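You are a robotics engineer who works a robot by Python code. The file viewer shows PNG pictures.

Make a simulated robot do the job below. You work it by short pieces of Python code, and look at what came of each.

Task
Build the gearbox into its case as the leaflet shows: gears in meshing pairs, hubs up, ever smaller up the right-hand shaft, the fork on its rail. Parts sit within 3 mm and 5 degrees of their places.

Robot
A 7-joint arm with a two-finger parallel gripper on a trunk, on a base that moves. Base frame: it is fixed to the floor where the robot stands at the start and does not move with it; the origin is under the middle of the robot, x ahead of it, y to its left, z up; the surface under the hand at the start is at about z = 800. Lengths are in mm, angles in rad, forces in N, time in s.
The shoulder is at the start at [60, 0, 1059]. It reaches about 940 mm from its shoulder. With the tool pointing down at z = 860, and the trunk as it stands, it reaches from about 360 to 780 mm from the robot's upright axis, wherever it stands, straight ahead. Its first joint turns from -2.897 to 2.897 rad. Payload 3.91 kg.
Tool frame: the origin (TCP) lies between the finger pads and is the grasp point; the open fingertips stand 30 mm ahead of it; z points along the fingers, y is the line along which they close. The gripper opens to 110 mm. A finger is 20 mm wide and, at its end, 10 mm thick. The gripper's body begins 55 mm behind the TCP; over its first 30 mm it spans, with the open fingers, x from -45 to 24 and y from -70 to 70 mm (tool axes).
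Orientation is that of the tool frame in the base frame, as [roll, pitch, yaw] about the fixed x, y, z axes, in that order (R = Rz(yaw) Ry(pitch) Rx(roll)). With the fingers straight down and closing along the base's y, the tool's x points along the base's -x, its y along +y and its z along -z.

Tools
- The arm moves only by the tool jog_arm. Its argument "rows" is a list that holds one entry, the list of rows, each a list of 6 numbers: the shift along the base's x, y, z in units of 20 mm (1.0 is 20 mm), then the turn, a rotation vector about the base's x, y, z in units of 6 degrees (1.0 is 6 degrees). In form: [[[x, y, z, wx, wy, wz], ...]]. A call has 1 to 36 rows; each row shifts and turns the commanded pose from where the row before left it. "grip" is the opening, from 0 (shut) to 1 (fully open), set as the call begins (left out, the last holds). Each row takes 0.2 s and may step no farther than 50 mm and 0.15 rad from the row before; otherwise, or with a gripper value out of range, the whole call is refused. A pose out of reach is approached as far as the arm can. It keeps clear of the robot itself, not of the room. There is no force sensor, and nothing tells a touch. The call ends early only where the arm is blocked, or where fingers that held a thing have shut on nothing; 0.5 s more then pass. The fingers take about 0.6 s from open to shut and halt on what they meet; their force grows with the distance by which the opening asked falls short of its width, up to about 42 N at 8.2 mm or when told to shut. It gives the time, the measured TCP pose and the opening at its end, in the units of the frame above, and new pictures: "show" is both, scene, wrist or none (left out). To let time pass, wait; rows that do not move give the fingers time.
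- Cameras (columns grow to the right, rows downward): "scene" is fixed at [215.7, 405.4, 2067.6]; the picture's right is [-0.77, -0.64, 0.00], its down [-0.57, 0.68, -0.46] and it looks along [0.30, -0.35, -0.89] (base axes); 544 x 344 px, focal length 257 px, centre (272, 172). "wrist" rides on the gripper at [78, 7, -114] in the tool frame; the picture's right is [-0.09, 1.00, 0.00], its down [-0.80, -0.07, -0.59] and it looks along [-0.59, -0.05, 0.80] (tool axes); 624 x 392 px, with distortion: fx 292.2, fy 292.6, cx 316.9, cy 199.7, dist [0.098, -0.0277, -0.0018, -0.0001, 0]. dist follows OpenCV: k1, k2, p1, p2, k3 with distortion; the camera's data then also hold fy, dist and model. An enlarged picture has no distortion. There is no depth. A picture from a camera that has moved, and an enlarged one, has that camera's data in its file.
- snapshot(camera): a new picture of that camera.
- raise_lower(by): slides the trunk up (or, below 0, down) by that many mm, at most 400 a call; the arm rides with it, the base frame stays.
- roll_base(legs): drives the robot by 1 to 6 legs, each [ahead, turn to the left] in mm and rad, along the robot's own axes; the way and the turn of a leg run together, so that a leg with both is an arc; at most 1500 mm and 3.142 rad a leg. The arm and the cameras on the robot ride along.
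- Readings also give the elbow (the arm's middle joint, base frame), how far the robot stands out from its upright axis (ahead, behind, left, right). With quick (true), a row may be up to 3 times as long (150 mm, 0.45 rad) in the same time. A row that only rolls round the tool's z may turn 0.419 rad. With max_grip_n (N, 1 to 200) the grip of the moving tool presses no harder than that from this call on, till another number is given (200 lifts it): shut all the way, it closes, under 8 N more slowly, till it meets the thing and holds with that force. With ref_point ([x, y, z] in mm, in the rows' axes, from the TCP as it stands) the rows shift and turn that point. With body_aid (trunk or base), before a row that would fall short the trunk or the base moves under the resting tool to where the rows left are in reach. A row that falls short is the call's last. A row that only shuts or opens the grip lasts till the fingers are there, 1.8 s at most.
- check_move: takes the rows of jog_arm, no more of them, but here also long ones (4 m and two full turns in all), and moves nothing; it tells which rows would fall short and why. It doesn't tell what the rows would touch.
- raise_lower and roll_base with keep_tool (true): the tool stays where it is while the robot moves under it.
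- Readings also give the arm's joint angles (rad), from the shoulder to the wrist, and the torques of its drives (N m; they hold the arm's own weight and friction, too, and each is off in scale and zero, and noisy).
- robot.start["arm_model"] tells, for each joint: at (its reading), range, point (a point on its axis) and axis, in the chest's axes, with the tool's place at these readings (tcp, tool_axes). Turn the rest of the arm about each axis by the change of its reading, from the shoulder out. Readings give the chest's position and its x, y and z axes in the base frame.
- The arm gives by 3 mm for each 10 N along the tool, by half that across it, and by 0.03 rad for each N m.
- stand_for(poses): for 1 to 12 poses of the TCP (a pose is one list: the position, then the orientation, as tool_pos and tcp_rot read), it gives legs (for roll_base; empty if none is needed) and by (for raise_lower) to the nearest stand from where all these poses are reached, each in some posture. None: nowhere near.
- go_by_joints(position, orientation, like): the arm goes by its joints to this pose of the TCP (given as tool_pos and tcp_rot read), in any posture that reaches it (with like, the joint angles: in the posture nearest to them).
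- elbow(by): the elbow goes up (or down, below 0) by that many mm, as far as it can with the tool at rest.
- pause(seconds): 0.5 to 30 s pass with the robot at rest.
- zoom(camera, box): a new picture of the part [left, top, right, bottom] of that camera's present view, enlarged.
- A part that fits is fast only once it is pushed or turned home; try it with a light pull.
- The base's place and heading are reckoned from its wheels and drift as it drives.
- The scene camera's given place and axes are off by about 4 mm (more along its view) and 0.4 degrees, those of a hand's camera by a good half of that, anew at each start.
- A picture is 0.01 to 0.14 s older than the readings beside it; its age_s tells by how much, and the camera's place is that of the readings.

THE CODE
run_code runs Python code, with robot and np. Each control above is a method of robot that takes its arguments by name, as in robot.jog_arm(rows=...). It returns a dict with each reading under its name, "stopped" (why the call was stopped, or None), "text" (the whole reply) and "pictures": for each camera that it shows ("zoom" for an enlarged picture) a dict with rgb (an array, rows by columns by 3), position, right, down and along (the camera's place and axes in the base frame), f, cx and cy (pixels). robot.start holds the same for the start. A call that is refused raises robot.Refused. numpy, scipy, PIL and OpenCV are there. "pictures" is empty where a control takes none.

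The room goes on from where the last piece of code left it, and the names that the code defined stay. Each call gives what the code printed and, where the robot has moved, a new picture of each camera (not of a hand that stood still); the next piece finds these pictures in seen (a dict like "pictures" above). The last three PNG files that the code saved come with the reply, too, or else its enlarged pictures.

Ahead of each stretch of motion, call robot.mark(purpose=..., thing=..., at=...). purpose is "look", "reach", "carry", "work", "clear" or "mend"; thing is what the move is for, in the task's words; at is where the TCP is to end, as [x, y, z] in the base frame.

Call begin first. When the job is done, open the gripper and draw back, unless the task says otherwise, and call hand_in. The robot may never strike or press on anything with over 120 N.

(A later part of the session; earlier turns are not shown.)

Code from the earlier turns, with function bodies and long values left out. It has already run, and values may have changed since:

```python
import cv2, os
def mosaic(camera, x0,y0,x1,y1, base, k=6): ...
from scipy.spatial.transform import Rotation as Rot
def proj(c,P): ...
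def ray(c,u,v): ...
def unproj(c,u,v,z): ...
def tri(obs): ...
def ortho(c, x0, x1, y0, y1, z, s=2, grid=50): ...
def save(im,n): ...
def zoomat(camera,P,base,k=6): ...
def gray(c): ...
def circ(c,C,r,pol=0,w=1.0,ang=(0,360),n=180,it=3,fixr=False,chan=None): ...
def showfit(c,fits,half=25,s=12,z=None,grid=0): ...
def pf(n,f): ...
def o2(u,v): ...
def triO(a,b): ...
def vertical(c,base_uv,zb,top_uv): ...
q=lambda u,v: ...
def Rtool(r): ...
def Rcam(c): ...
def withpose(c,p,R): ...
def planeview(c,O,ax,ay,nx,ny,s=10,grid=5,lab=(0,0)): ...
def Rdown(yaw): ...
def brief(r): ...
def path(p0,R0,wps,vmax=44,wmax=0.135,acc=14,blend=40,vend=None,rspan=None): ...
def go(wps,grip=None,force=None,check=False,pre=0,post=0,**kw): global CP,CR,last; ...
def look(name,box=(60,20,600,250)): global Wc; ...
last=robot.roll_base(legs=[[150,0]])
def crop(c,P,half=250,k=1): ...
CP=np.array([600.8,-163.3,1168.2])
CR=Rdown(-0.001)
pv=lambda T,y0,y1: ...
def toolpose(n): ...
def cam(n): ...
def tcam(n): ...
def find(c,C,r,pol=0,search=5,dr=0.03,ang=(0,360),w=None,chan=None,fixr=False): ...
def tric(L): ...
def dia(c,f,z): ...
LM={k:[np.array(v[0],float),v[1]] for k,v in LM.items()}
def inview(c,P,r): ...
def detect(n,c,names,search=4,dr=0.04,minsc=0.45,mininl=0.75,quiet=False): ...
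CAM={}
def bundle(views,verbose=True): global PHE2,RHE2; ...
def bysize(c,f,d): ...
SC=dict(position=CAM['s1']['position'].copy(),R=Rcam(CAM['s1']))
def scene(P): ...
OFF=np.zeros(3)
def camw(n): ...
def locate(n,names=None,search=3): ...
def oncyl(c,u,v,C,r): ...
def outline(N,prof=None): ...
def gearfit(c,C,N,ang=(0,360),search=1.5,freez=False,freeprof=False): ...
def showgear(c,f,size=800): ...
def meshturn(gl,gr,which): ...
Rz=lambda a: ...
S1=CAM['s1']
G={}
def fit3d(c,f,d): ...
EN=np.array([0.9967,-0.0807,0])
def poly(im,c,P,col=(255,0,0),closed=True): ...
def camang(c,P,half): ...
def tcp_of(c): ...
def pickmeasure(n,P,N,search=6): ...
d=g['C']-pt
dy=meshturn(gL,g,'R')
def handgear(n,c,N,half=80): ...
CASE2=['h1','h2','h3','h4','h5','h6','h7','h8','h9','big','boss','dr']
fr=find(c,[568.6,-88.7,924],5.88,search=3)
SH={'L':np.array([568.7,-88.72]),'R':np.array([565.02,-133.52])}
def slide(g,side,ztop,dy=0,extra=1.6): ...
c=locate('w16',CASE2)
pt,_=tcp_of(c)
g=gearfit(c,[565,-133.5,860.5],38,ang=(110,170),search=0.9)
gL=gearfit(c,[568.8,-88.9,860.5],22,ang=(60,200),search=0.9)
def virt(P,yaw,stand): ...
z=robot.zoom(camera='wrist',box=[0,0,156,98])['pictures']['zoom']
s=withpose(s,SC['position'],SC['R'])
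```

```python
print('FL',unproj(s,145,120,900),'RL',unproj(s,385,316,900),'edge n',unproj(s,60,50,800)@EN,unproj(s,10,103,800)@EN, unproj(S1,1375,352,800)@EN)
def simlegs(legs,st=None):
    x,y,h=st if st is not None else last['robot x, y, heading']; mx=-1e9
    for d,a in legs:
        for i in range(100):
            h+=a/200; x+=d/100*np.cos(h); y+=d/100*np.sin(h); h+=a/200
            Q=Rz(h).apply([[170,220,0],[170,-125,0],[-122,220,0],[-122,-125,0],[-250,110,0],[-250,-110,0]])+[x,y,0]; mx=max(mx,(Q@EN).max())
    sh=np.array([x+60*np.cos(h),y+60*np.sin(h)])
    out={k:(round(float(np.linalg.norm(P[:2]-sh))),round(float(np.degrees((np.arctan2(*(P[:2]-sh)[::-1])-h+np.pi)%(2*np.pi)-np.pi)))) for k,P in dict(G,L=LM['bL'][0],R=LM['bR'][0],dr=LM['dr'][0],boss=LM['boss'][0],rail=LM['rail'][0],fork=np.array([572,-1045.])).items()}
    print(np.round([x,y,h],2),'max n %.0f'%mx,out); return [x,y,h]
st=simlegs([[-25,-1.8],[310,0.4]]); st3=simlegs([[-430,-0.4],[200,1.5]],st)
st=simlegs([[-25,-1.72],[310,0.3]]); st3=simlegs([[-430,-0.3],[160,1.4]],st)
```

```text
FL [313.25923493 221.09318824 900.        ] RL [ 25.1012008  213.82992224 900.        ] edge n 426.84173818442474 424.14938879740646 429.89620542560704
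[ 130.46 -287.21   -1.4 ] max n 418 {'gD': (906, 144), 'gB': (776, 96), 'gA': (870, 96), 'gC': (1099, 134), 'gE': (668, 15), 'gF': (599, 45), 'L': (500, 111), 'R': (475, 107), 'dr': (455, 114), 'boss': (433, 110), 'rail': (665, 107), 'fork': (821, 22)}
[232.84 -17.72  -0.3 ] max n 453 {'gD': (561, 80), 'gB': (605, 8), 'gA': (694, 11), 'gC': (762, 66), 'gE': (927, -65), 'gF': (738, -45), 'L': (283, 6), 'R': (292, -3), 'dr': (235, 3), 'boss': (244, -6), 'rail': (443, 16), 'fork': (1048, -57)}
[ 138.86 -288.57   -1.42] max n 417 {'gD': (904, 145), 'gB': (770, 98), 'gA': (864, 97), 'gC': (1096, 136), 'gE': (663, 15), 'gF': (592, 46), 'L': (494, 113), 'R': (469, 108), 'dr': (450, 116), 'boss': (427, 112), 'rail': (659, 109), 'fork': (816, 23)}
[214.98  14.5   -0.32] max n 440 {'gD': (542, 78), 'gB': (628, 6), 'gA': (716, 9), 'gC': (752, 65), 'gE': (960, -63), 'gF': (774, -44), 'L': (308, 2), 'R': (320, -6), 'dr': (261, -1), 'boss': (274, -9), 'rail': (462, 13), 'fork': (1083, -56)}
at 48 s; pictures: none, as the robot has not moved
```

```python
legs=[[-25,-1.75],[280,0.35]]; simlegs(legs)
robot.mark(purpose='clear',thing='largest gear',at=[565.3,-133.4,958])
go([([CP[0],CP[1],958],None)],grip=36,vend=20,pre=1)
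robot.mark(purpose='reach',thing='second left-hand gear',at=[630.5,-690,841])
go([([CP[0],CP[1],1000],None),([595,-500,1000],None)],blend=20)
before=np.array(last['tool_pos']); Rb=Rot.from_euler('xyz',last['tcp_rot'])
last=robot.roll_base(legs=legs,keep_tool=True); print(last['text'])
```

```text
[ 137.7  -258.17   -1.4 ] max n 417 {'gD': (877, 143), 'gB': (762, 94), 'gA': (856, 94), 'gC': (1072, 133), 'gE': (691, 13), 'gF': (610, 42), 'L': (479, 109), 'R': (456, 104), 'dr': (434, 111), 'boss': (412, 107), 'rail': (646, 105), 'fork': (842, 20)}
{'stopped': None, 'clock': 49.9, 'tool_pos': [564.5, -132.2, 960.3], 'tcp_rot': [3.137, 0.0, 1.507], 'width': 36.3, 'joint angles': [-0.201, 0.304, -0.632, 2.225, 0.284, 0.686, 1.002], 'joint torques': [0.64, -11.51, -1.15, -5.57, 0.0, 0.03, -0.06], 'robot x, y, heading': [152.4, 3.6, 0.002], 'chest position': [152.1, -2.0, 1058.8], 'elbow': [354.8, 7.2, 1411.0]}
5 rows; cmd [ 566.51 -130.41  958.  ] err [-2.01 -1.79  2.3 ] roterr [-0.0003 -0.0046 -0.0043]
{'stopped': None, 'clock': 53.0, 'tool_pos': [592.4, -501.2, 1001.1], 'tcp_rot': [3.139, -0.002, 1.507], 'width': 36.3, 'joint angles': [0.6, 0.843, -0.604, 1.196, 0.468, 1.237, 0.44], 'joint torques': [0.12, -23.62, -3.44, -6.55, 0.0, -0.07, -0.1], 'robot x, y, heading': [152.4, 3.6, 0.002], 'chest position': [151.3, -1.1, 1059.2], 'elbow': [449.6, -190.4, 1290.2]}
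13 rows; cmd [ 595. -500. 1000.] err [-2.6 -1.2  1.1] roterr [ 0.0018 -0.0027 -0.0043]
clock: 73.3
tool_pos: [605.3, -495.2, 1000.6]
tcp_rot: [3.139, -0.004, 1.538]
width: 36.3
joint angles: [-1.222, 0.415, -0.26, 1.838, 0.136, 0.904, 1.124]
joint torques: [0.57, -16.98, -0.52, -6.88, -0.03, 0.02, -0.05]
elbow: [336.3, -362.2, 1393.3]
trunk travel left (down, up): [-505.0, 105.0]
robot x, y, heading: [144.7, -268.1, -1.383]
stands out: [372.0, 250.0, 470.0, 258.0]
chest position: [145.3, -265.5, 1059.5]
chest axes: [[0.1903, -0.9817, -0.0001], [0.9817, 0.1903, -0.0002], [0.0002, -0.0001, 1.0]]
at 73 s; pictures: scene, wrist
```

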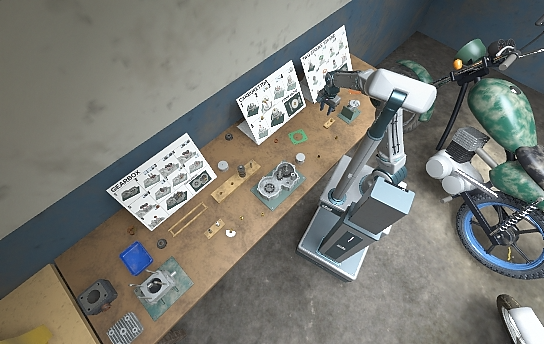

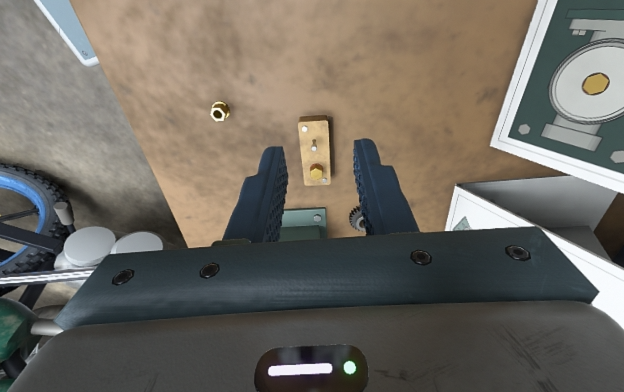

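```python
CP=np.array(last['tool_pos']); CR=Rdown(last['tcp_rot'][2]-np.pi)
look('w17',(130,20,520,240)); c=camw('w17')
s=scene([580,-680,820])
save(np.hstack([ortho(c,440,740,-800,-460,810,s=2.7,grid=20),ortho(S1,440,740,-800,-460,810,s=2.7,grid=20)]),'a.png')
print('plate',vertical(S1,(1023,543),808,(1040,497)),vertical(S1,(963,497),808,(983,453)))
print('carb top',unproj(S1,1050,425,900),unproj(S1,1050,425,920),'base corners',[unproj(S1,u,v,808).round(0) for u,v in [(941,511),(1012,563),(1091,490)]])
```

```text
cam in tool [  77.36    8.28 -113.67] [-0.0014 -0.0011 -0.0008]
plate (array([ 491. , -685.5,  808. ]), array([877.7]), array([2.4, 1. ])) (array([ 571.5, -696.7,  808. ]), array([876.7]), array([-3.6, -1.3]))
carb top [ 529.60396444 -750.1525303   900.        ] [ 524.19751189 -730.38625982  920.        ] base corners [array([ 579., -666.,  808.]), array([ 486., -656.,  808.]), array([ 474., -792.,  808.])]
at 73 s; pictures: a.png
```

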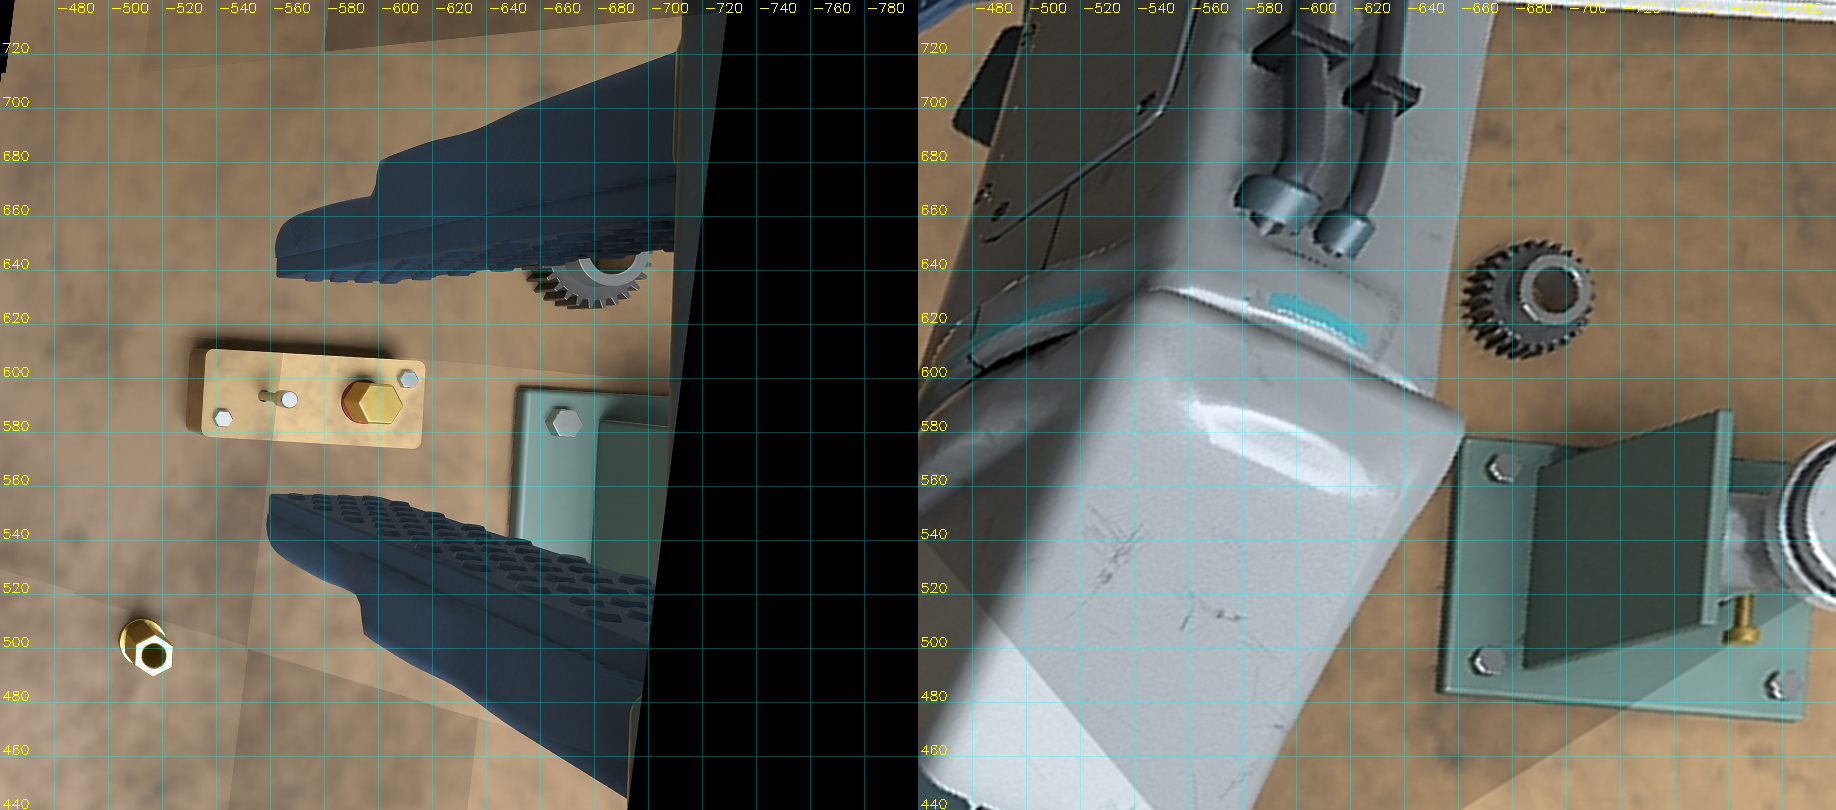

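```python
OFF[:]=[-1.0,-5.2,-0.029]
O_=np.array([560,-100,0.])
def w2o(P): return Rz(-OFF[2]).apply(np.array(P,float)-O_-[OFF[0],OFF[1],0])+O_
def o2w(P): return Rz(OFF[2]).apply(np.array(P,float)-O_)+O_+[OFF[0],OFF[1],0]
def dw(d): return Rz(-OFF[2]).apply(np.array(d,float))
T_=w2o([630.5,-690,841]); print(T_)
robot.mark(purpose='reach',thing='second left-hand gear',at=T_.round(1).tolist())
go([(T_+[3,5,120],None),(T_+[0,0,17],None,28)],blend=45,grip=40)
look('w18',(160,20,480,240)); g,f,pt=pickmeasure('w18',G['gF'],26,search=8)
```

```text
[ 648.42675934 -682.48089946  841.        ]
{'stopped': None, 'clock': 75.9, 'tool_pos': [649.8, -683.2, 858.8], 'tcp_rot': [3.139, -0.004, 1.536], 'width': 40.0, 'joint angles': [-0.876, 0.913, -0.206, 1.384, 0.218, 0.867, 0.833], 'joint torques': [0.38, -23.93, -0.98, -6.12, 0.02, -0.11, -0.14], 'robot x, y, heading': [144.7, -268.1, -1.385], 'chest position': [145.4, -265.4, 1059.5], 'elbow': [437.5, -485.4, 1261.9]}
11 rows; cmd [ 648.43 -682.48  858.  ] err [ 1.37 -0.72  0.8 ] roterr [ 0.0039 -0.0027 -0.002 ]
cam in tool [  78.23    6.69 -114.27] [-0.0007 -0.0007 -0.0018]
hub [ 628.88 -688.56  817.  ] d=25.91 med=0.021 inl=0.90
3d (array([ 628.81, -688.77,  816.91]), array([-0.1 , -0.06]))
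gear 26 [ 628.94 -688.31  810.78] phase deg 5.98 score 0.78
TCP [ 631.59 -690.45  858.92] tool z [ 0.0025  0.0043 -1.    ] gear top - TCP [ -2.65   2.14 -48.14]
at 76 s; pictures: scene, wrist, a.png
```

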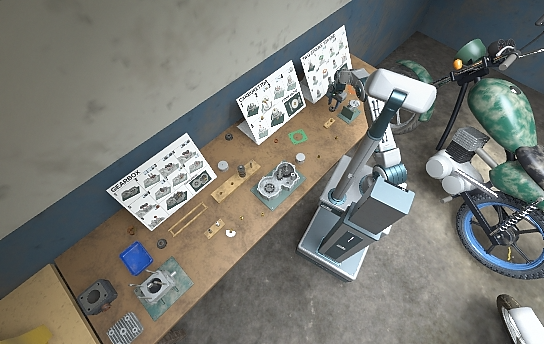

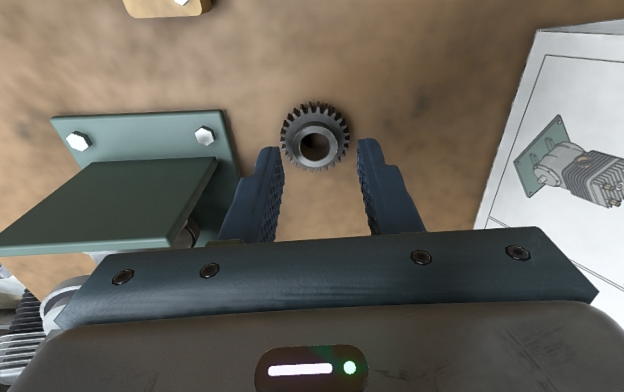

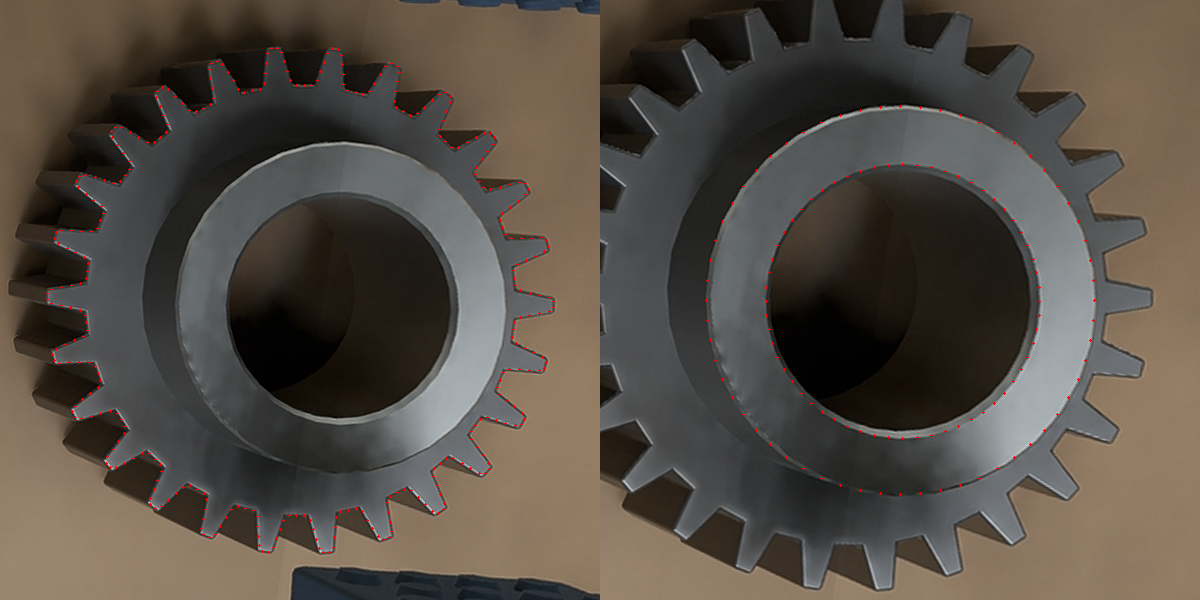

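```python
d=dw(g['C']-pt)
go([(CP+[d[0],d[1]-0.2,d[2]+30.4],None)],vmax=10)
go([],grip=0,pre=1)
assert 23<last['width']<28
T_=w2o([*SH['L'],908.5])
wps=[(CP+[0,0,110],None),([610,-330,1000],None),([T_[0],T_[1],1003],None),([T_[0],T_[1],974],None,20)]
go(wps,blend=[55,100,20],check=True)
robot.mark(purpose='carry',thing='second left-hand gear',at=T_.round(1).tolist())
go(wps,blend=[55,100,20])
look('w19',(80,0,580,240)); c=locate('w19',CASE2,search=8); g,pt=handgear('w19',c,26)
save(crop(c,[565,-90,900],750)['rgb'],'a.png')
```

```text
{'stopped': None, 'clock': 76.9, 'tool_pos': [646.6, -680.4, 840.5], 'tcp_rot': [3.139, -0.004, 1.536], 'width': 40.0, 'joint angles': [-0.874, 0.934, -0.199, 1.401, 0.223, 0.829, 0.829], 'joint torques': [1.04, -23.67, -1.24, -6.4, -0.04, -0.07, -0.1], 'robot x, y, heading': [144.7, -268.1, -1.385], 'chest position': [145.4, -265.3, 1059.5], 'elbow': [439.0, -489.2, 1256.8]}
3 rows; cmd [ 645.72 -680.62  840.26] err [0.88 0.22 0.24] roterr [ 0.0039 -0.0027 -0.002 ]
{'stopped': None, 'clock': 77.4, 'tool_pos': [646.8, -680.5, 840.3], 'tcp_rot': [3.139, -0.004, 1.536], 'width': 24.8, 'joint angles': [-0.874, 0.935, -0.199, 1.4, 0.223, 0.829, 0.829], 'joint torques': [0.59, -23.74, -1.32, -6.42, -0.07, 0.07, -0.06], 'robot x, y, heading': [144.7, -268.1, -1.385], 'chest position': [145.4, -265.4, 1059.5], 'elbow': [439.0, -489.2, 1256.8]}
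1 rows; cmd [ 645.72 -680.62  840.26] err [1.08 0.12 0.04] roterr [ 0.0039 -0.0027 -0.002 ]
20 every row is in reach
{'stopped': None, 'clock': 81.9, 'tool_pos': [569.3, -83.2, 974.5], 'tcp_rot': [3.141, -0.004, 1.536], 'width': 24.8, 'joint angles': [-1.913, 0.436, -0.01, 1.874, 0.009, 0.827, 2.124], 'joint torques': [0.52, -18.04, 0.25, -6.52, -0.04, -0.08, -0.09], 'robot x, y, heading': [144.7, -268.1, -1.385], 'chest position': [145.3, -265.2, 1059.6], 'elbow': [324.0, -226.0, 1388.8]}
20 rows; cmd [569.22 -83.25 974.  ] err [0.08 0.05 0.5 ] roterr [ 0.004  -0.0007 -0.002 ]
cam in tool [  78.25    7.16 -113.08] [-0.0009 -0.002  -0.0015]
w19 h1(0.05,0.02 d6.31 s0.91 i1.00) h2(-0.00,0.05 d6.29 s0.90 i1.00) h3(0.03,0.01 d6.31 s0.89 i1.00) xh4(-0.08,0.83 d6.72 s0.14 i0.44) h5(0.04,-0.01 d6.32 s0.82 i1.00) h9(-0.02,-0.01 d6.31 s0.91 i1.00) xboss(-0.16,0.14 d19.52 s0.41 i0.75) dr(-0.11,-0.05 d24.53 s0.78 i1.00)
pose corr [-3.16 -2.29 -0.11 -0.61  0.13  6.94] res px {'h1': 0.4, 'h2': 0.3, 'h3': 0.2, 'h5': 0.3, 'h9': 0.1, 'dr': 0.8} 
TCP [566.11 -90.84 974.  ] tool z [ 5.0e-04  3.1e-03 -1.0e+00]
gear 26 [565.67 -91.76 943.19] phase deg 6.29 score 0.52
bore chamfer [565.75 -91.82 950.19] d=18.23 med=0.017 inl=1.00
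3d (array([565.73, -91.96, 949.95]), array([-0.  , -0.05]))
gear top - TCP [ -0.44  -0.92 -30.8 ]
at 82 s; pictures: scene, wrist, a.png
```

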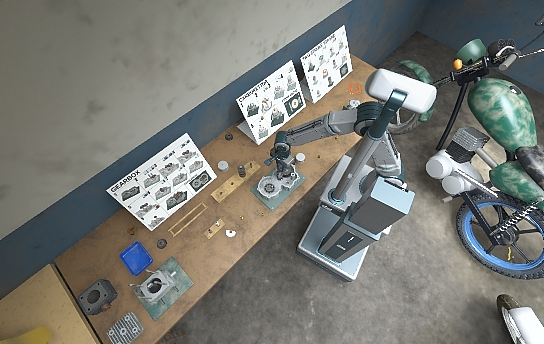

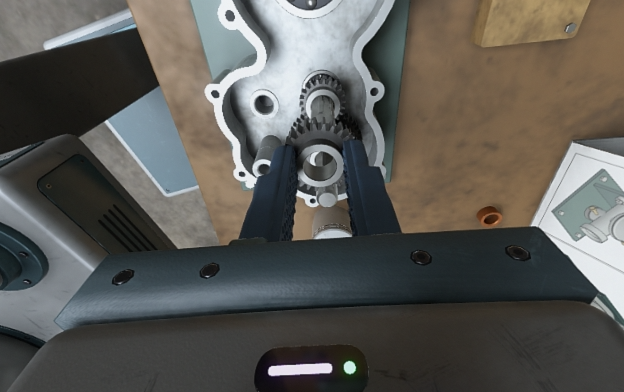

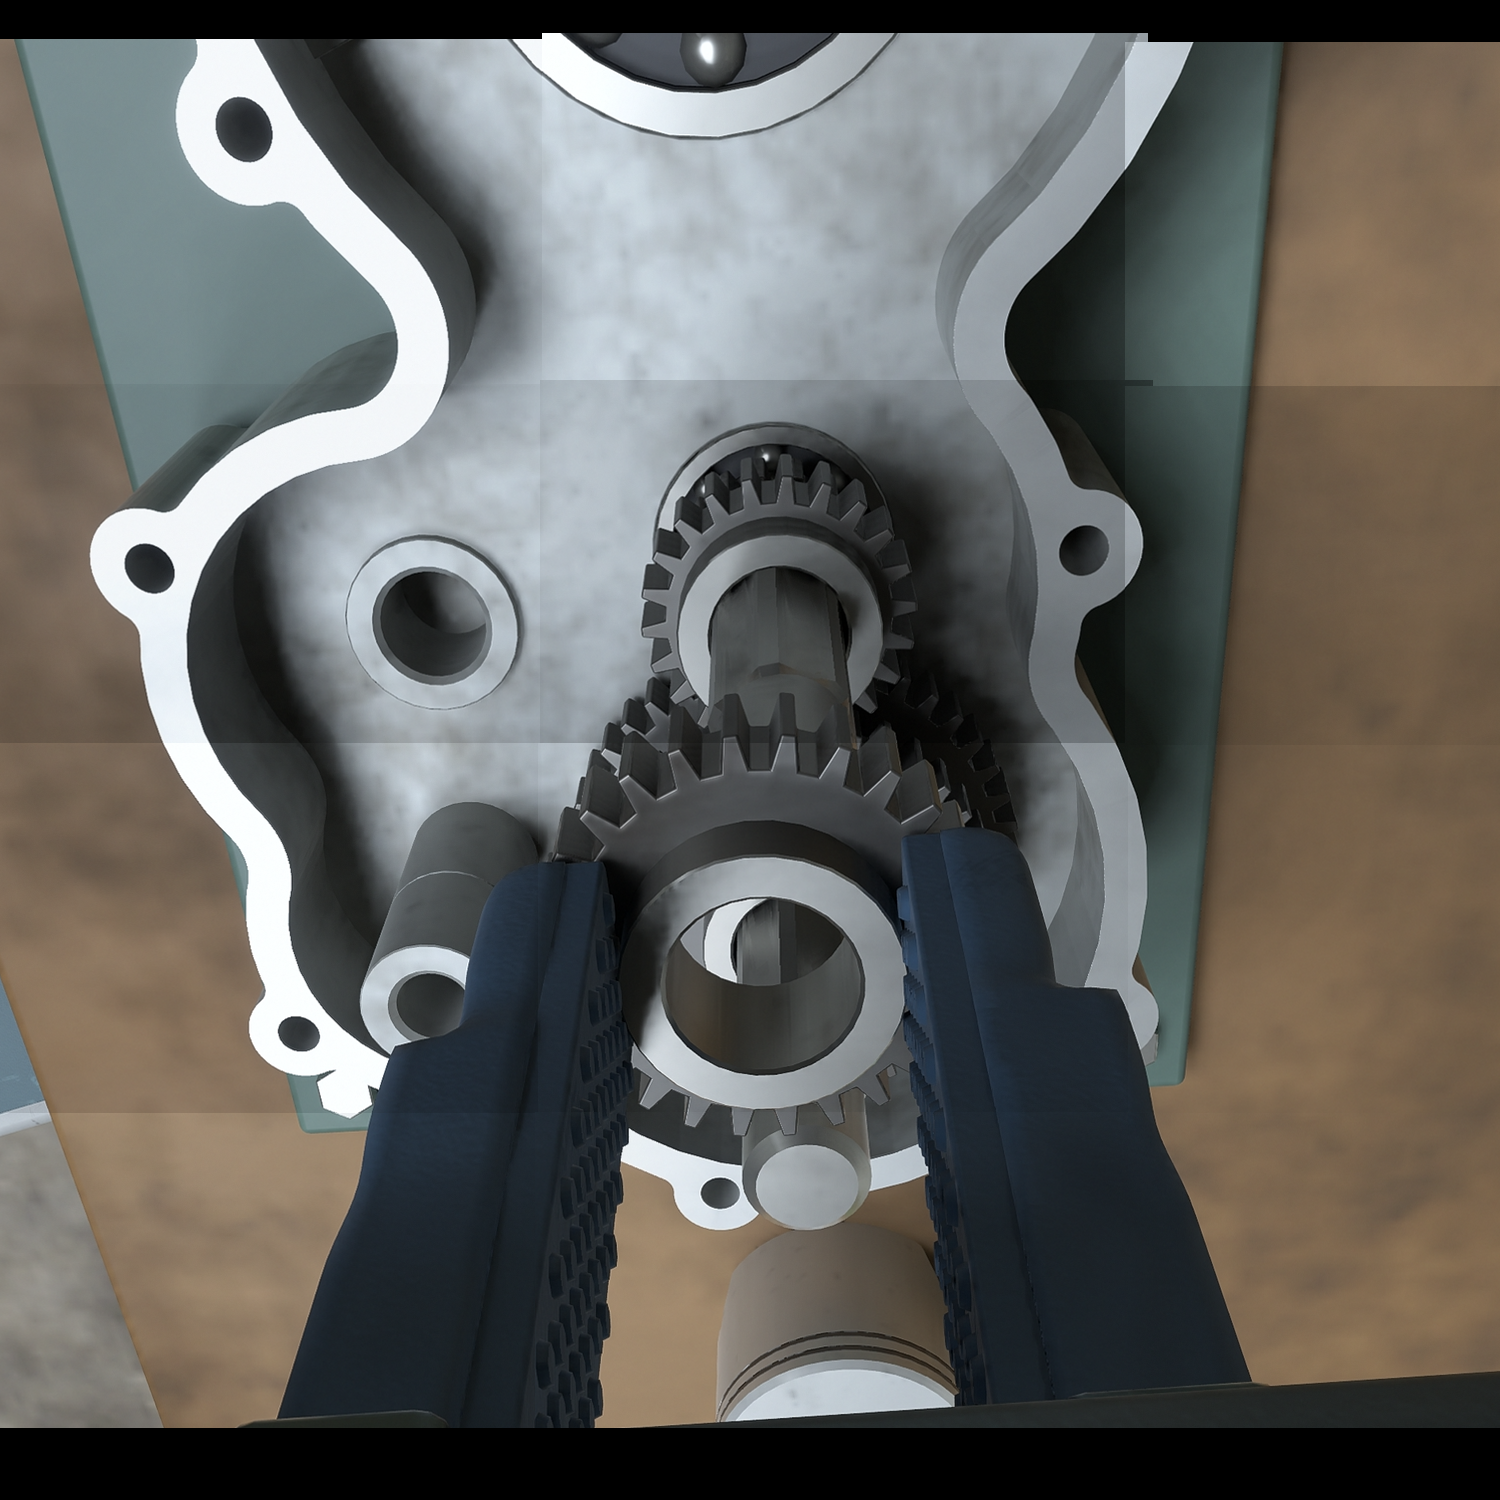

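```python
def setoff(n):
    a=cam(n); b=CAM[n]; OFF[2]=Rot.from_matrix(Rcam(b)@Rcam(a).T).as_rotvec()[2]; OFF[:2]=0
    OFF[:2]=(tcp_of(b)[0]-o2w(tcp_of(a)[0]))[:2]; print('OFF',OFF.round(4))
setoff('w19')
fr=find(c,[*SH['R'],924],5.88,search=2); print('right top',fr['C'])
robot.mark(purpose='carry',thing='second left-hand gear',at=w2o([*SH['L'],908.5]).round(1).tolist())
gz=(g['C']-pt)[2]
slide(g,'L',877.5,0,extra=2)
look('w20',(40,0,580,240)); c=locate('w20',CASE2); pt,_=tcp_of(c)
print('gear top by hand',pt[2]+gz)
gL=gearfit(c,[*SH['L'],pt[2]+gz],26,ang=(10,160),search=0.9)
save(crop(c,[565,-90,880],600)['rgb'],'a.png')
```

```text
OFF [-3.5278 -7.6924 -0.0221]
right top [ 565.18186494 -133.27031925  924.        ]
slide [2.96 3.1 ] 67.7 0.0
{'stopped': None, 'clock': 83.8, 'tool_pos': [573.2, -80.6, 908.0], 'tcp_rot': [3.141, -0.004, 1.536], 'width': 24.8, 'joint angles': [-1.913, 0.56, -0.007, 1.902, 0.009, 0.677, 2.126], 'joint torques': [0.59, -17.13, 0.76, -4.56, -0.03, -0.23, -0.09], 'robot x, y, heading': [144.7, -268.1, -1.385], 'chest position': [145.0, -265.4, 1059.7], 'elbow': [357.8, -207.2, 1362.0]}
8 rows; cmd [572.18 -80.14 906.31] err [ 1.02 -0.46  1.69] roterr [ 0.004  -0.0007 -0.002 ]
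cam in tool [  79.49    5.52 -113.68] [-0.0008 -0.0016 -0.0016]
w20 h1(0.05,-0.00 d6.33 s0.92 i1.00) h2(0.03,0.05 d6.31 s0.91 i1.00) xh4(-0.56,-0.82 d5.89 s0.00 i0.53) h5(0.01,-0.00 d6.32 s0.84 i1.00) h9(-0.00,0.02 d6.33 s0.91 i1.00) xboss(0.50,0.09 d20.34 s0.24 i0.45) dr(-0.12,-0.11 d24.55 s0.76 i1.00)
pose corr [ 0.03 -0.27  0.15  0.19  0.36  0.09] res px {'h1': 0.5, 'h2': 0.4, 'h5': 0.1, 'h9': 0.3, 'dr': 1.2} 
TCP [569.28 -87.9  907.99] tool z [ 2.0e-04  4.1e-03 -1.0e+00]
gear top by hand 877.1805663266438
gear 26 [568.82 -88.86 877.18] phase deg 6.60 score 0.54
at 84 s; pictures: scene, wrist, a.png
```

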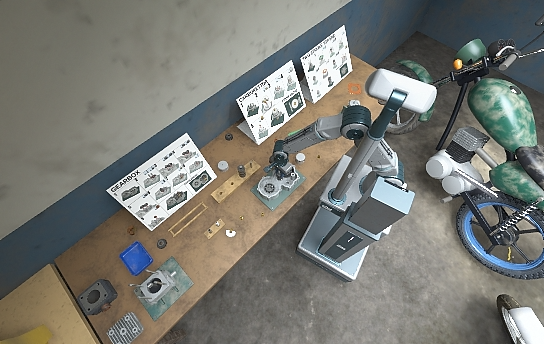

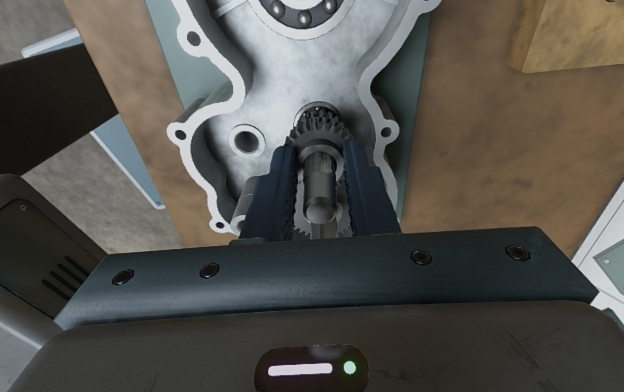

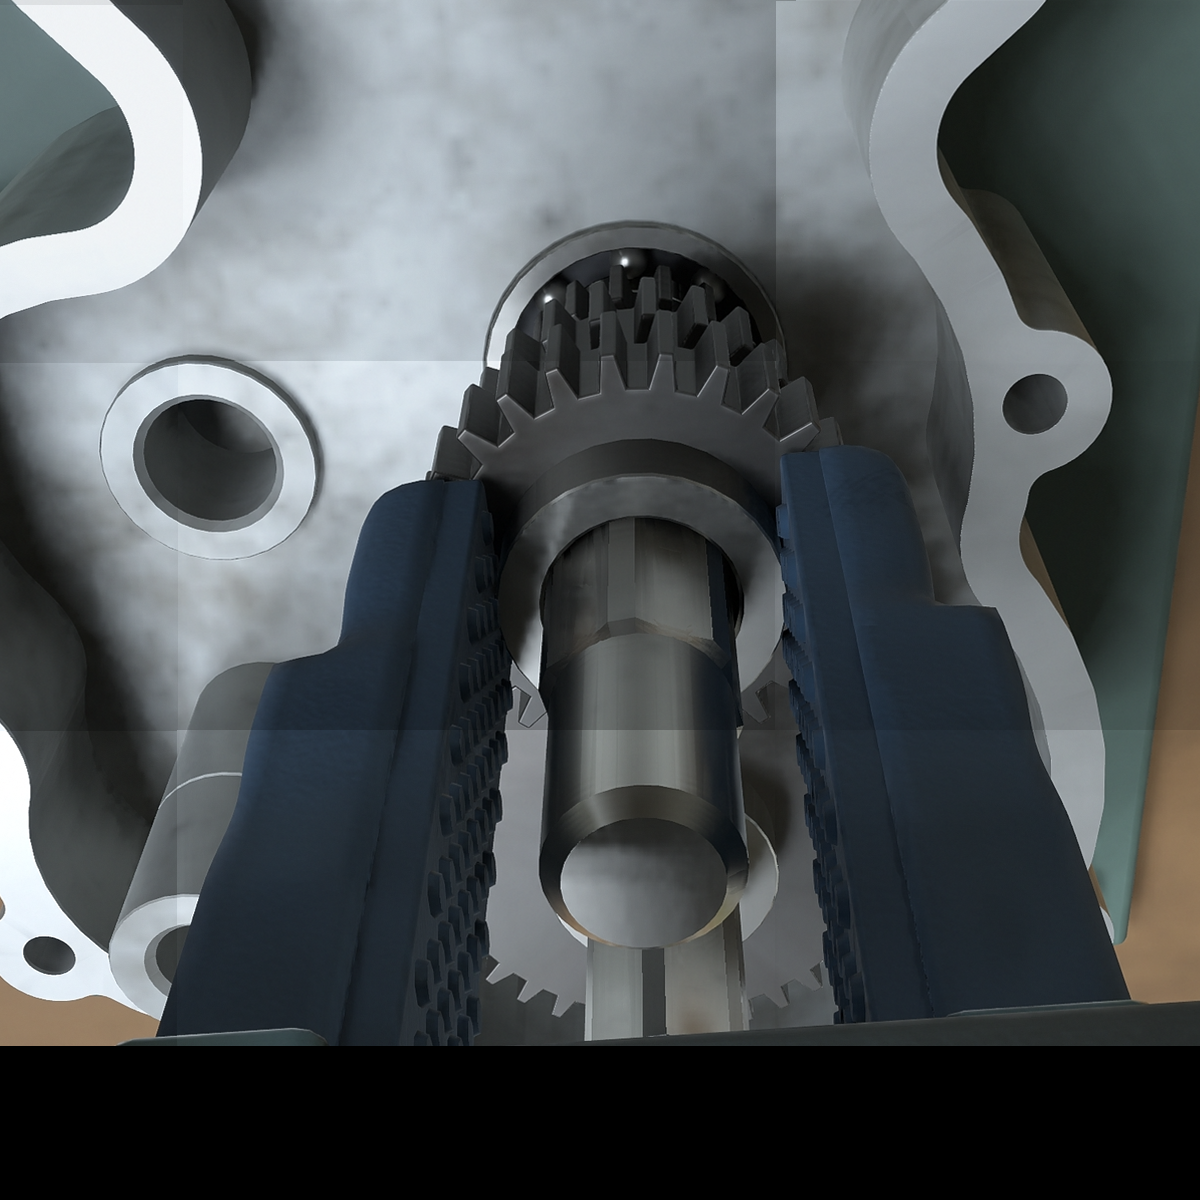

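```python
robot.mark(purpose='clear',thing='second left-hand gear',at=[CP[0],CP[1],958])
go([([CP[0],CP[1],958],None)],grip=40,vend=20,pre=1)
T_=w2o([418.6,-953,841])
wps=[([CP[0],CP[1],1000],None),(T_+[25,80,160],None),(T_+[0,0,100],None),(T_+[0,0,18],None,28)]
go(wps,blend=[20,50,40],check=True)
robot.mark(purpose='reach',thing='second right-hand gear',at=T_.round(1).tolist())
go(wps,blend=[20,50,40])
look('w21',(160,20,624,250)); g,f,pt=pickmeasure('w21',G['gE'],34,search=10)
```

```text
{'stopped': None, 'clock': 85.3, 'tool_pos': [573.1, -79.8, 958.1], 'tcp_rot': [3.141, -0.004, 1.536], 'width': 39.6, 'joint angles': [-1.913, 0.473, -0.007, 1.871, 0.007, 0.796, 2.128], 'joint torques': [0.85, -17.36, 0.41, -6.31, -0.02, 0.04, -0.07], 'robot x, y, heading': [144.7, -268.1, -1.385], 'chest position': [145.5, -265.2, 1059.6], 'elbow': [331.8, -219.5, 1382.2]}
4 rows; cmd [572.18 -80.14 958.  ] err [0.92 0.34 0.1 ] roterr [ 0.004  -0.0007 -0.002 ]
27 every row is in reach
{'stopped': None, 'clock': 91.2, 'tool_pos': [442.9, -947.4, 860.2], 'tcp_rot': [3.141, -0.004, 1.536], 'width': 39.6, 'joint angles': [-0.367, 1.138, -0.298, 0.925, 0.304, 1.119, 0.328], 'joint torques': [0.27, -27.16, -1.51, -6.93, -0.08, -0.12, -0.08], 'robot x, y, heading': [144.7, -268.1, -1.385], 'chest position': [145.2, -265.5, 1059.8], 'elbow': [338.8, -639.2, 1186.1]}
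27 rows; cmd [ 440.81 -948.14  859.  ] err [2.09 0.74 1.2 ] roterr [ 0.004  -0.0007 -0.002 ]
cam in tool [  77.21    6.2  -113.09] [-0.0013 -0.0003  0.0001]
hub [ 417.71 -952.38  817.  ] d=25.88 med=0.021 inl=0.85
3d (array([ 417.61, -952.83,  816.41]), array([0.16, 0.26]))
gear 34 [ 417.67 -952.47  809.99] phase deg 5.22 score 0.72
TCP [ 420.15 -952.47  859.72] tool z [ 8.0e-04  4.6e-03 -1.0e+00] gear top - TCP [ -2.48   0.   -49.73]
at 91 s; pictures: scene, wrist, a.png
```

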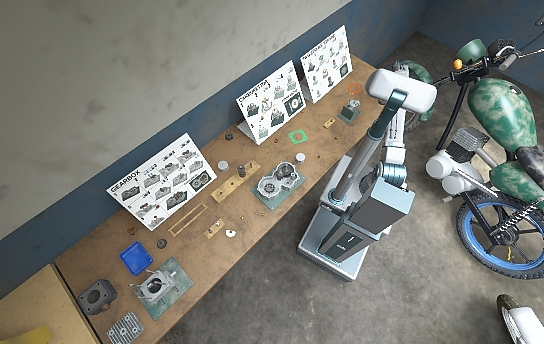

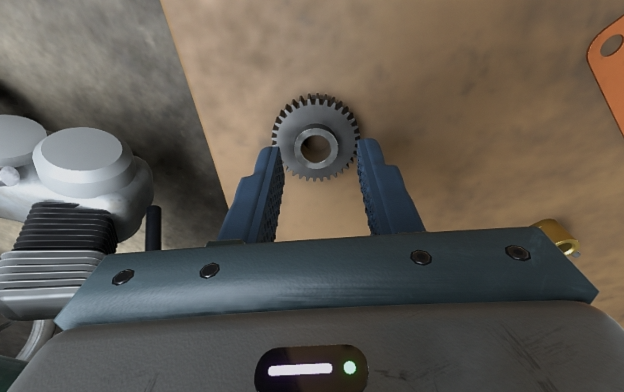

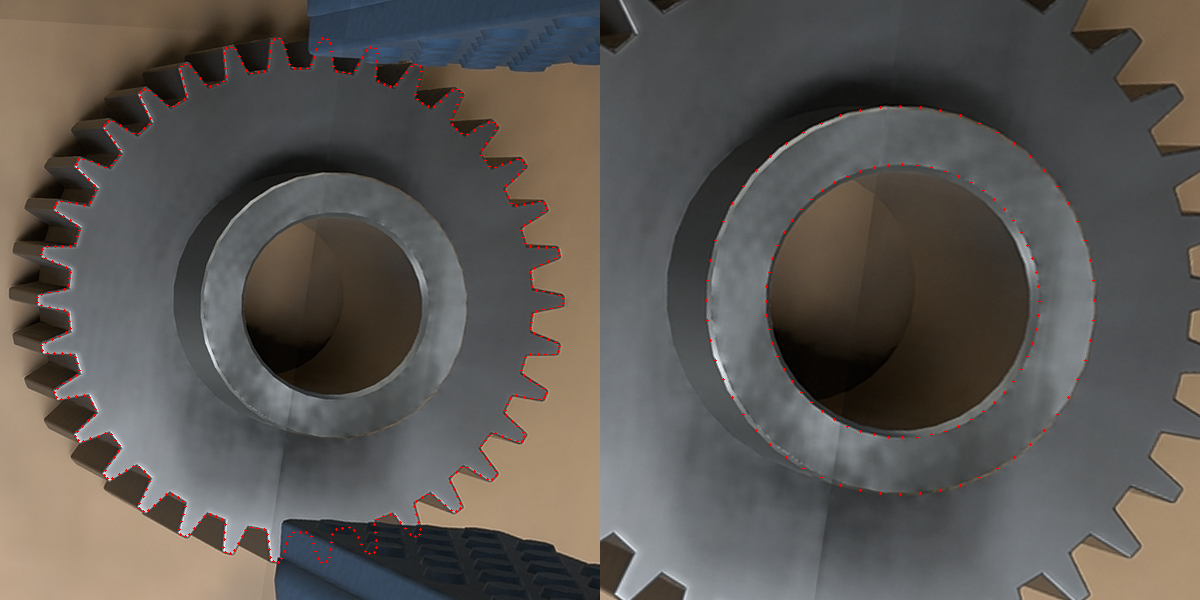

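```python
d=dw(g['C']-pt)
go([(CP+[d[0],d[1]-0.3,d[2]+30.7],None)],vmax=10)
go([],grip=0,pre=1)
assert 23<last['width']<28
dy=meshturn(gL,g,'R'); print(np.degrees(dy))
T_=w2o([*SH['R'],908])+[-0.3,0.5,0]
wps=[(CP+[0,0,110],None),(CP+[25,110,180],None),([T_[0],T_[1],1005],Rz(dy)*CR),([T_[0],T_[1],973],None,20)]
robot.mark(purpose='carry',thing='second right-hand gear',at=T_.round(1).tolist())
go(wps,blend=[50,60,20])
look('w22',(80,0,580,240)); c=locate('w22',CASE2); g,pt=handgear('w22',c,34)
gL=gearfit(c,[*SH['L'],877.2],26,ang=(-20,200),search=0.9,freez=True); print(np.degrees(meshturn(gL,g,'R')))
save(crop(c,[565,-110,900],600)['rgb'],'a.png')
```

```text
{'stopped': None, 'clock': 92.1, 'tool_pos': [440.3, -948.6, 841.1], 'tcp_rot': [3.141, -0.004, 1.536], 'width': 39.6, 'joint angles': [-0.361, 1.162, -0.291, 0.93, 0.305, 1.089, 0.321], 'joint torques': [0.62, -27.62, -1.54, -6.57, 0.0, -0.11, -0.15], 'robot x, y, heading': [144.7, -268.1, -1.385], 'chest position': [145.3, -265.5, 1059.8], 'elbow': [337.7, -636.3, 1179.2]}
3 rows; cmd [ 438.33 -948.49  839.97] err [ 1.97 -0.11  1.13] roterr [ 0.004  -0.0007 -0.002 ]
{'stopped': None, 'clock': 92.7, 'tool_pos': [440.4, -948.6, 841.2], 'tcp_rot': [3.141, -0.004, 1.536], 'width': 25.2, 'joint angles': [-0.361, 1.162, -0.291, 0.93, 0.305, 1.087, 0.321], 'joint torques': [1.0, -27.31, -1.44, -6.82, -0.05, -0.09, -0.13], 'robot x, y, heading': [144.7, -268.1, -1.385], 'chest position': [145.3, -265.4, 1059.8], 'elbow': [337.7, -636.3, 1179.2]}
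1 rows; cmd [ 438.33 -948.49  839.97] err [ 2.07 -0.11  1.23] roterr [ 0.004  -0.0007 -0.002 ]
-2.5485933619225793
{'stopped': None, 'clock': 98.5, 'tool_pos': [570.3, -124.1, 974.1], 'tcp_rot': [3.141, 0.002, 1.497], 'width': 25.2, 'joint angles': [-1.817, 0.398, 0.016, 1.941, -0.012, 0.803, 2.105], 'joint torques': [0.75, -17.59, 0.6, -6.55, -0.05, -0.1, -0.12], 'robot x, y, heading': [144.7, -268.1, -1.385], 'chest position': [145.3, -265.3, 1059.4], 'elbow': [318.3, -249.5, 1393.6]}
26 rows; cmd [ 568.82 -125.13  973.  ] err [1.48 1.03 1.1 ] roterr [-0.002  -0.0004  0.0035]
cam in tool [  78.77    6.56 -113.55] [-0.0019 -0.0015 -0.0009]
w22 h1(0.04,-0.01 d6.32 s0.90 i1.00) h2(-0.00,0.00 d6.30 s0.90 i1.00) xh3(0.31,0.36 d5.82 s0.18 i0.47) h4(0.05,0.03 d6.32 s0.86 i1.00) h5(0.02,-0.02 d6.32 s0.85 i1.00) boss(-0.04,0.05 d19.70 s0.88 i0.97) dr(-0.10,-0.02 d24.55 s0.79 i1.00)
pose corr [-0.24 -0.31  0.04  1.72 -0.13 -0.35] res px {'h1': 0.4, 'h2': 0.0, 'h4': 0.5, 'h5': 0.3, 'boss': 0.5, 'dr': 0.7} 
TCP [ 565.71 -131.56  973.78] tool z [ 8.e-04 -3.e-04 -1.e+00]
gear 34 [ 565.42 -131.42  943.28] phase deg 2.96 score 0.73
bore chamfer [ 565.44 -131.45  950.28] d=18.19 med=0.017 inl=1.00
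3d (array([ 565.38, -131.82,  949.61]), array([-0.07,  0.07]))
gear top - TCP [ -0.28   0.14 -30.51]
gear 26 [568.9  -88.7  877.29] phase deg 6.73 score 0.81
-0.39117471320947544
at 98 s; pictures: scene, wrist, a.png
```

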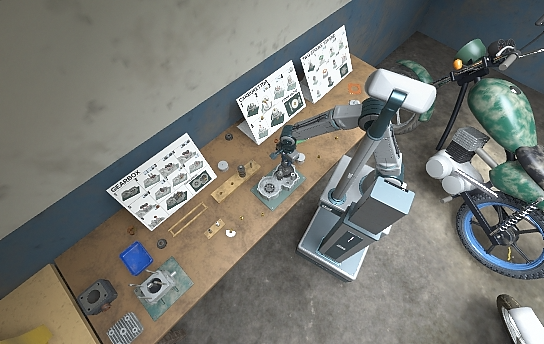

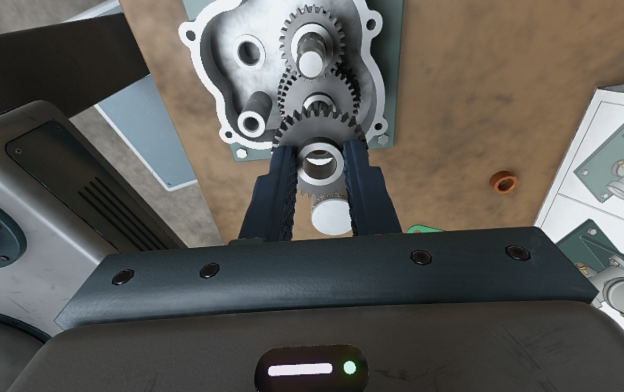

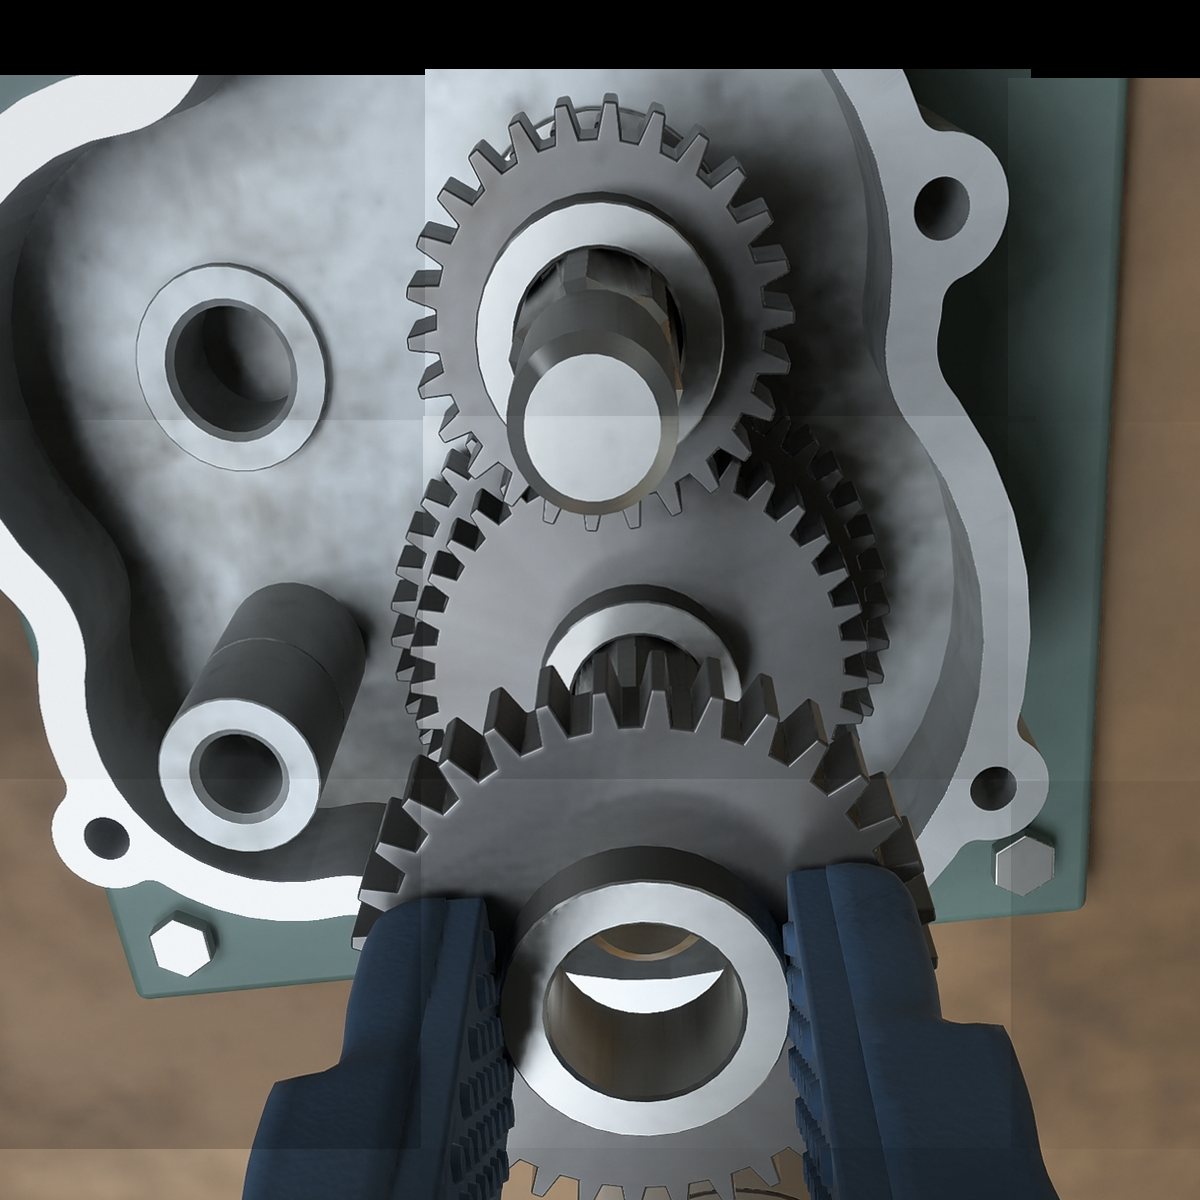

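```python
SH['R']=np.array([565.1,-133.35])
robot.mark(purpose='carry',thing='second right-hand gear',at=w2o([*SH['R'],908]).round(1).tolist())
gz=(g['C']-pt)[2]
slide(g,'R',877.3,meshturn(gL,g,'R'),extra=2)
look('w23',(40,0,580,240)); c=locate('w23',CASE2); pt,_=tcp_of(c)
print('gear top by hand',pt[2]+gz)
gR=gearfit(c,[*SH['R'],pt[2]+gz],34,ang=(110,165),search=0.9)
save(crop(c,[565,-115,880],600)['rgb'],'a.png')
for legs in ([[-480,-0.3],[170,1.5]],[[-500,-0.25],[150,1.5]],[[-420,-0.4],[0,1.7]],[[-380,-0.7],[0,2.0]],[[-450,-0.35],[100,1.5]]): print(legs); simlegs(legs)
```

```text
slide [-0.28 -1.94] 68.0 -0.39
{'stopped': None, 'clock': 100.3, 'tool_pos': [569.4, -125.3, 909.1], 'tcp_rot': [3.141, 0.001, 1.488], 'width': 25.2, 'joint angles': [-1.815, 0.515, 0.014, 1.986, -0.014, 0.639, 2.112], 'joint torques': [0.7, -14.87, -0.03, -4.4, -0.21, -0.26, -0.04], 'robot x, y, heading': [144.7, -268.1, -1.385], 'chest position': [144.8, -265.4, 1059.6], 'elbow': [354.8, -231.2, 1372.4]}
8 rows; cmd [ 568.54 -127.07  905.02] err [0.86 1.77 4.08] roterr [-0.001  -0.0005  0.0013]
cam in tool [  77.88    6.44 -112.57] [-0.0024 -0.0025 -0.0018]
w23 h1(0.05,0.01 d6.33 s0.91 i1.00) h2(0.01,0.00 d6.32 s0.91 i1.00) xh3(-0.03,0.11 d6.13 s0.26 i0.64) h4(0.05,0.05 d6.31 s0.84 i1.00) h5(0.01,-0.02 d6.32 s0.85 i1.00) boss(-0.04,0.01 d19.64 s0.67 i0.96) dr(-0.13,-0.03 d24.60 s0.80 i1.00)
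pose corr [ 0.4  -0.78  0.2   2.03 -0.83 -0.28] res px {'h1': 0.6, 'h2': 0.1, 'h4': 0.6, 'h5': 0.3, 'boss': 0.5, 'dr': 1.2} 
TCP [ 565.43 -133.64  908.44] tool z [ 1.8e-03  4.0e-04 -1.0e+00]
gear top by hand 877.933127920076
gear 34 [ 565.08 -133.61  877.93] phase deg 2.22 score 0.67
[[-480, -0.3], [170, 1.5]]
[ 2.1933e+02  8.5480e+01 -1.9000e-01] max n 424 {'gD': (472, 67), 'gB': (643, -8), 'gA': (726, -4), 'gC': (692, 53), 'gE': (1037, -72), 'gF': (842, -55), 'L': (333, -19), 'R': (354, -25), 'dr': (292, -24), 'boss': (313, -30), 'rail': (469, -4), 'fork': (1157, -65)}
[[-500, -0.25], [150, 1.5]]
[ 2.0074e+02  1.2417e+02 -1.3000e-01] max n 421 {'gD': (449, 59), 'gB': (674, -14), 'gA': (755, -10), 'gC': (678, 47), 'gE': (1081, -74), 'gF': (888, -58), 'L': (370, -26), 'R': (394, -32), 'dr': (331, -31), 'boss': (354, -36), 'rail': (499, -11), 'fork': (1202, -67)}
[[-420, -0.4], [0, 1.7]]
[ 1.5063e+02  1.4906e+02 -9.0000e-02] max n 421 {'gD': (462, 49), 'gB': (731, -17), 'gA': (811, -14), 'gC': (701, 39), 'gE': (1117, -74), 'gF': (934, -58), 'L': (427, -28), 'R': (450, -33), 'dr': (388, -33), 'boss': (409, -37), 'rail': (555, -15), 'fork': (1243, -68)}
[[-380, -0.7], [0, 2.0]]
[ 2.0556e+02  9.9180e+01 -9.0000e-02] max n 475 {'gD': (464, 58), 'gB': (662, -15), 'gA': (744, -11), 'gC': (688, 46), 'gE': (1059, -77), 'gF': (866, -60), 'L': (354, -26), 'R': (376, -32), 'dr': (314, -31), 'boss': (335, -37), 'rail': (487, -12), 'fork': (1180, -70)}
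[[-450, -0.35], [100, 1.5]]
[190.11 103.85  -0.23] max n 421 {'gD': (477, 65), 'gB': (676, -6), 'gA': (759, -2), 'gC': (704, 53), 'gE': (1057, -67), 'gF': (869, -50), 'L': (367, -16), 'R': (387, -22), 'dr': (325, -20), 'boss': (345, -26), 'rail': (502, -2), 'fork': (1180, -61)}
at 100 s; pictures: scene, wrist, a.png
```

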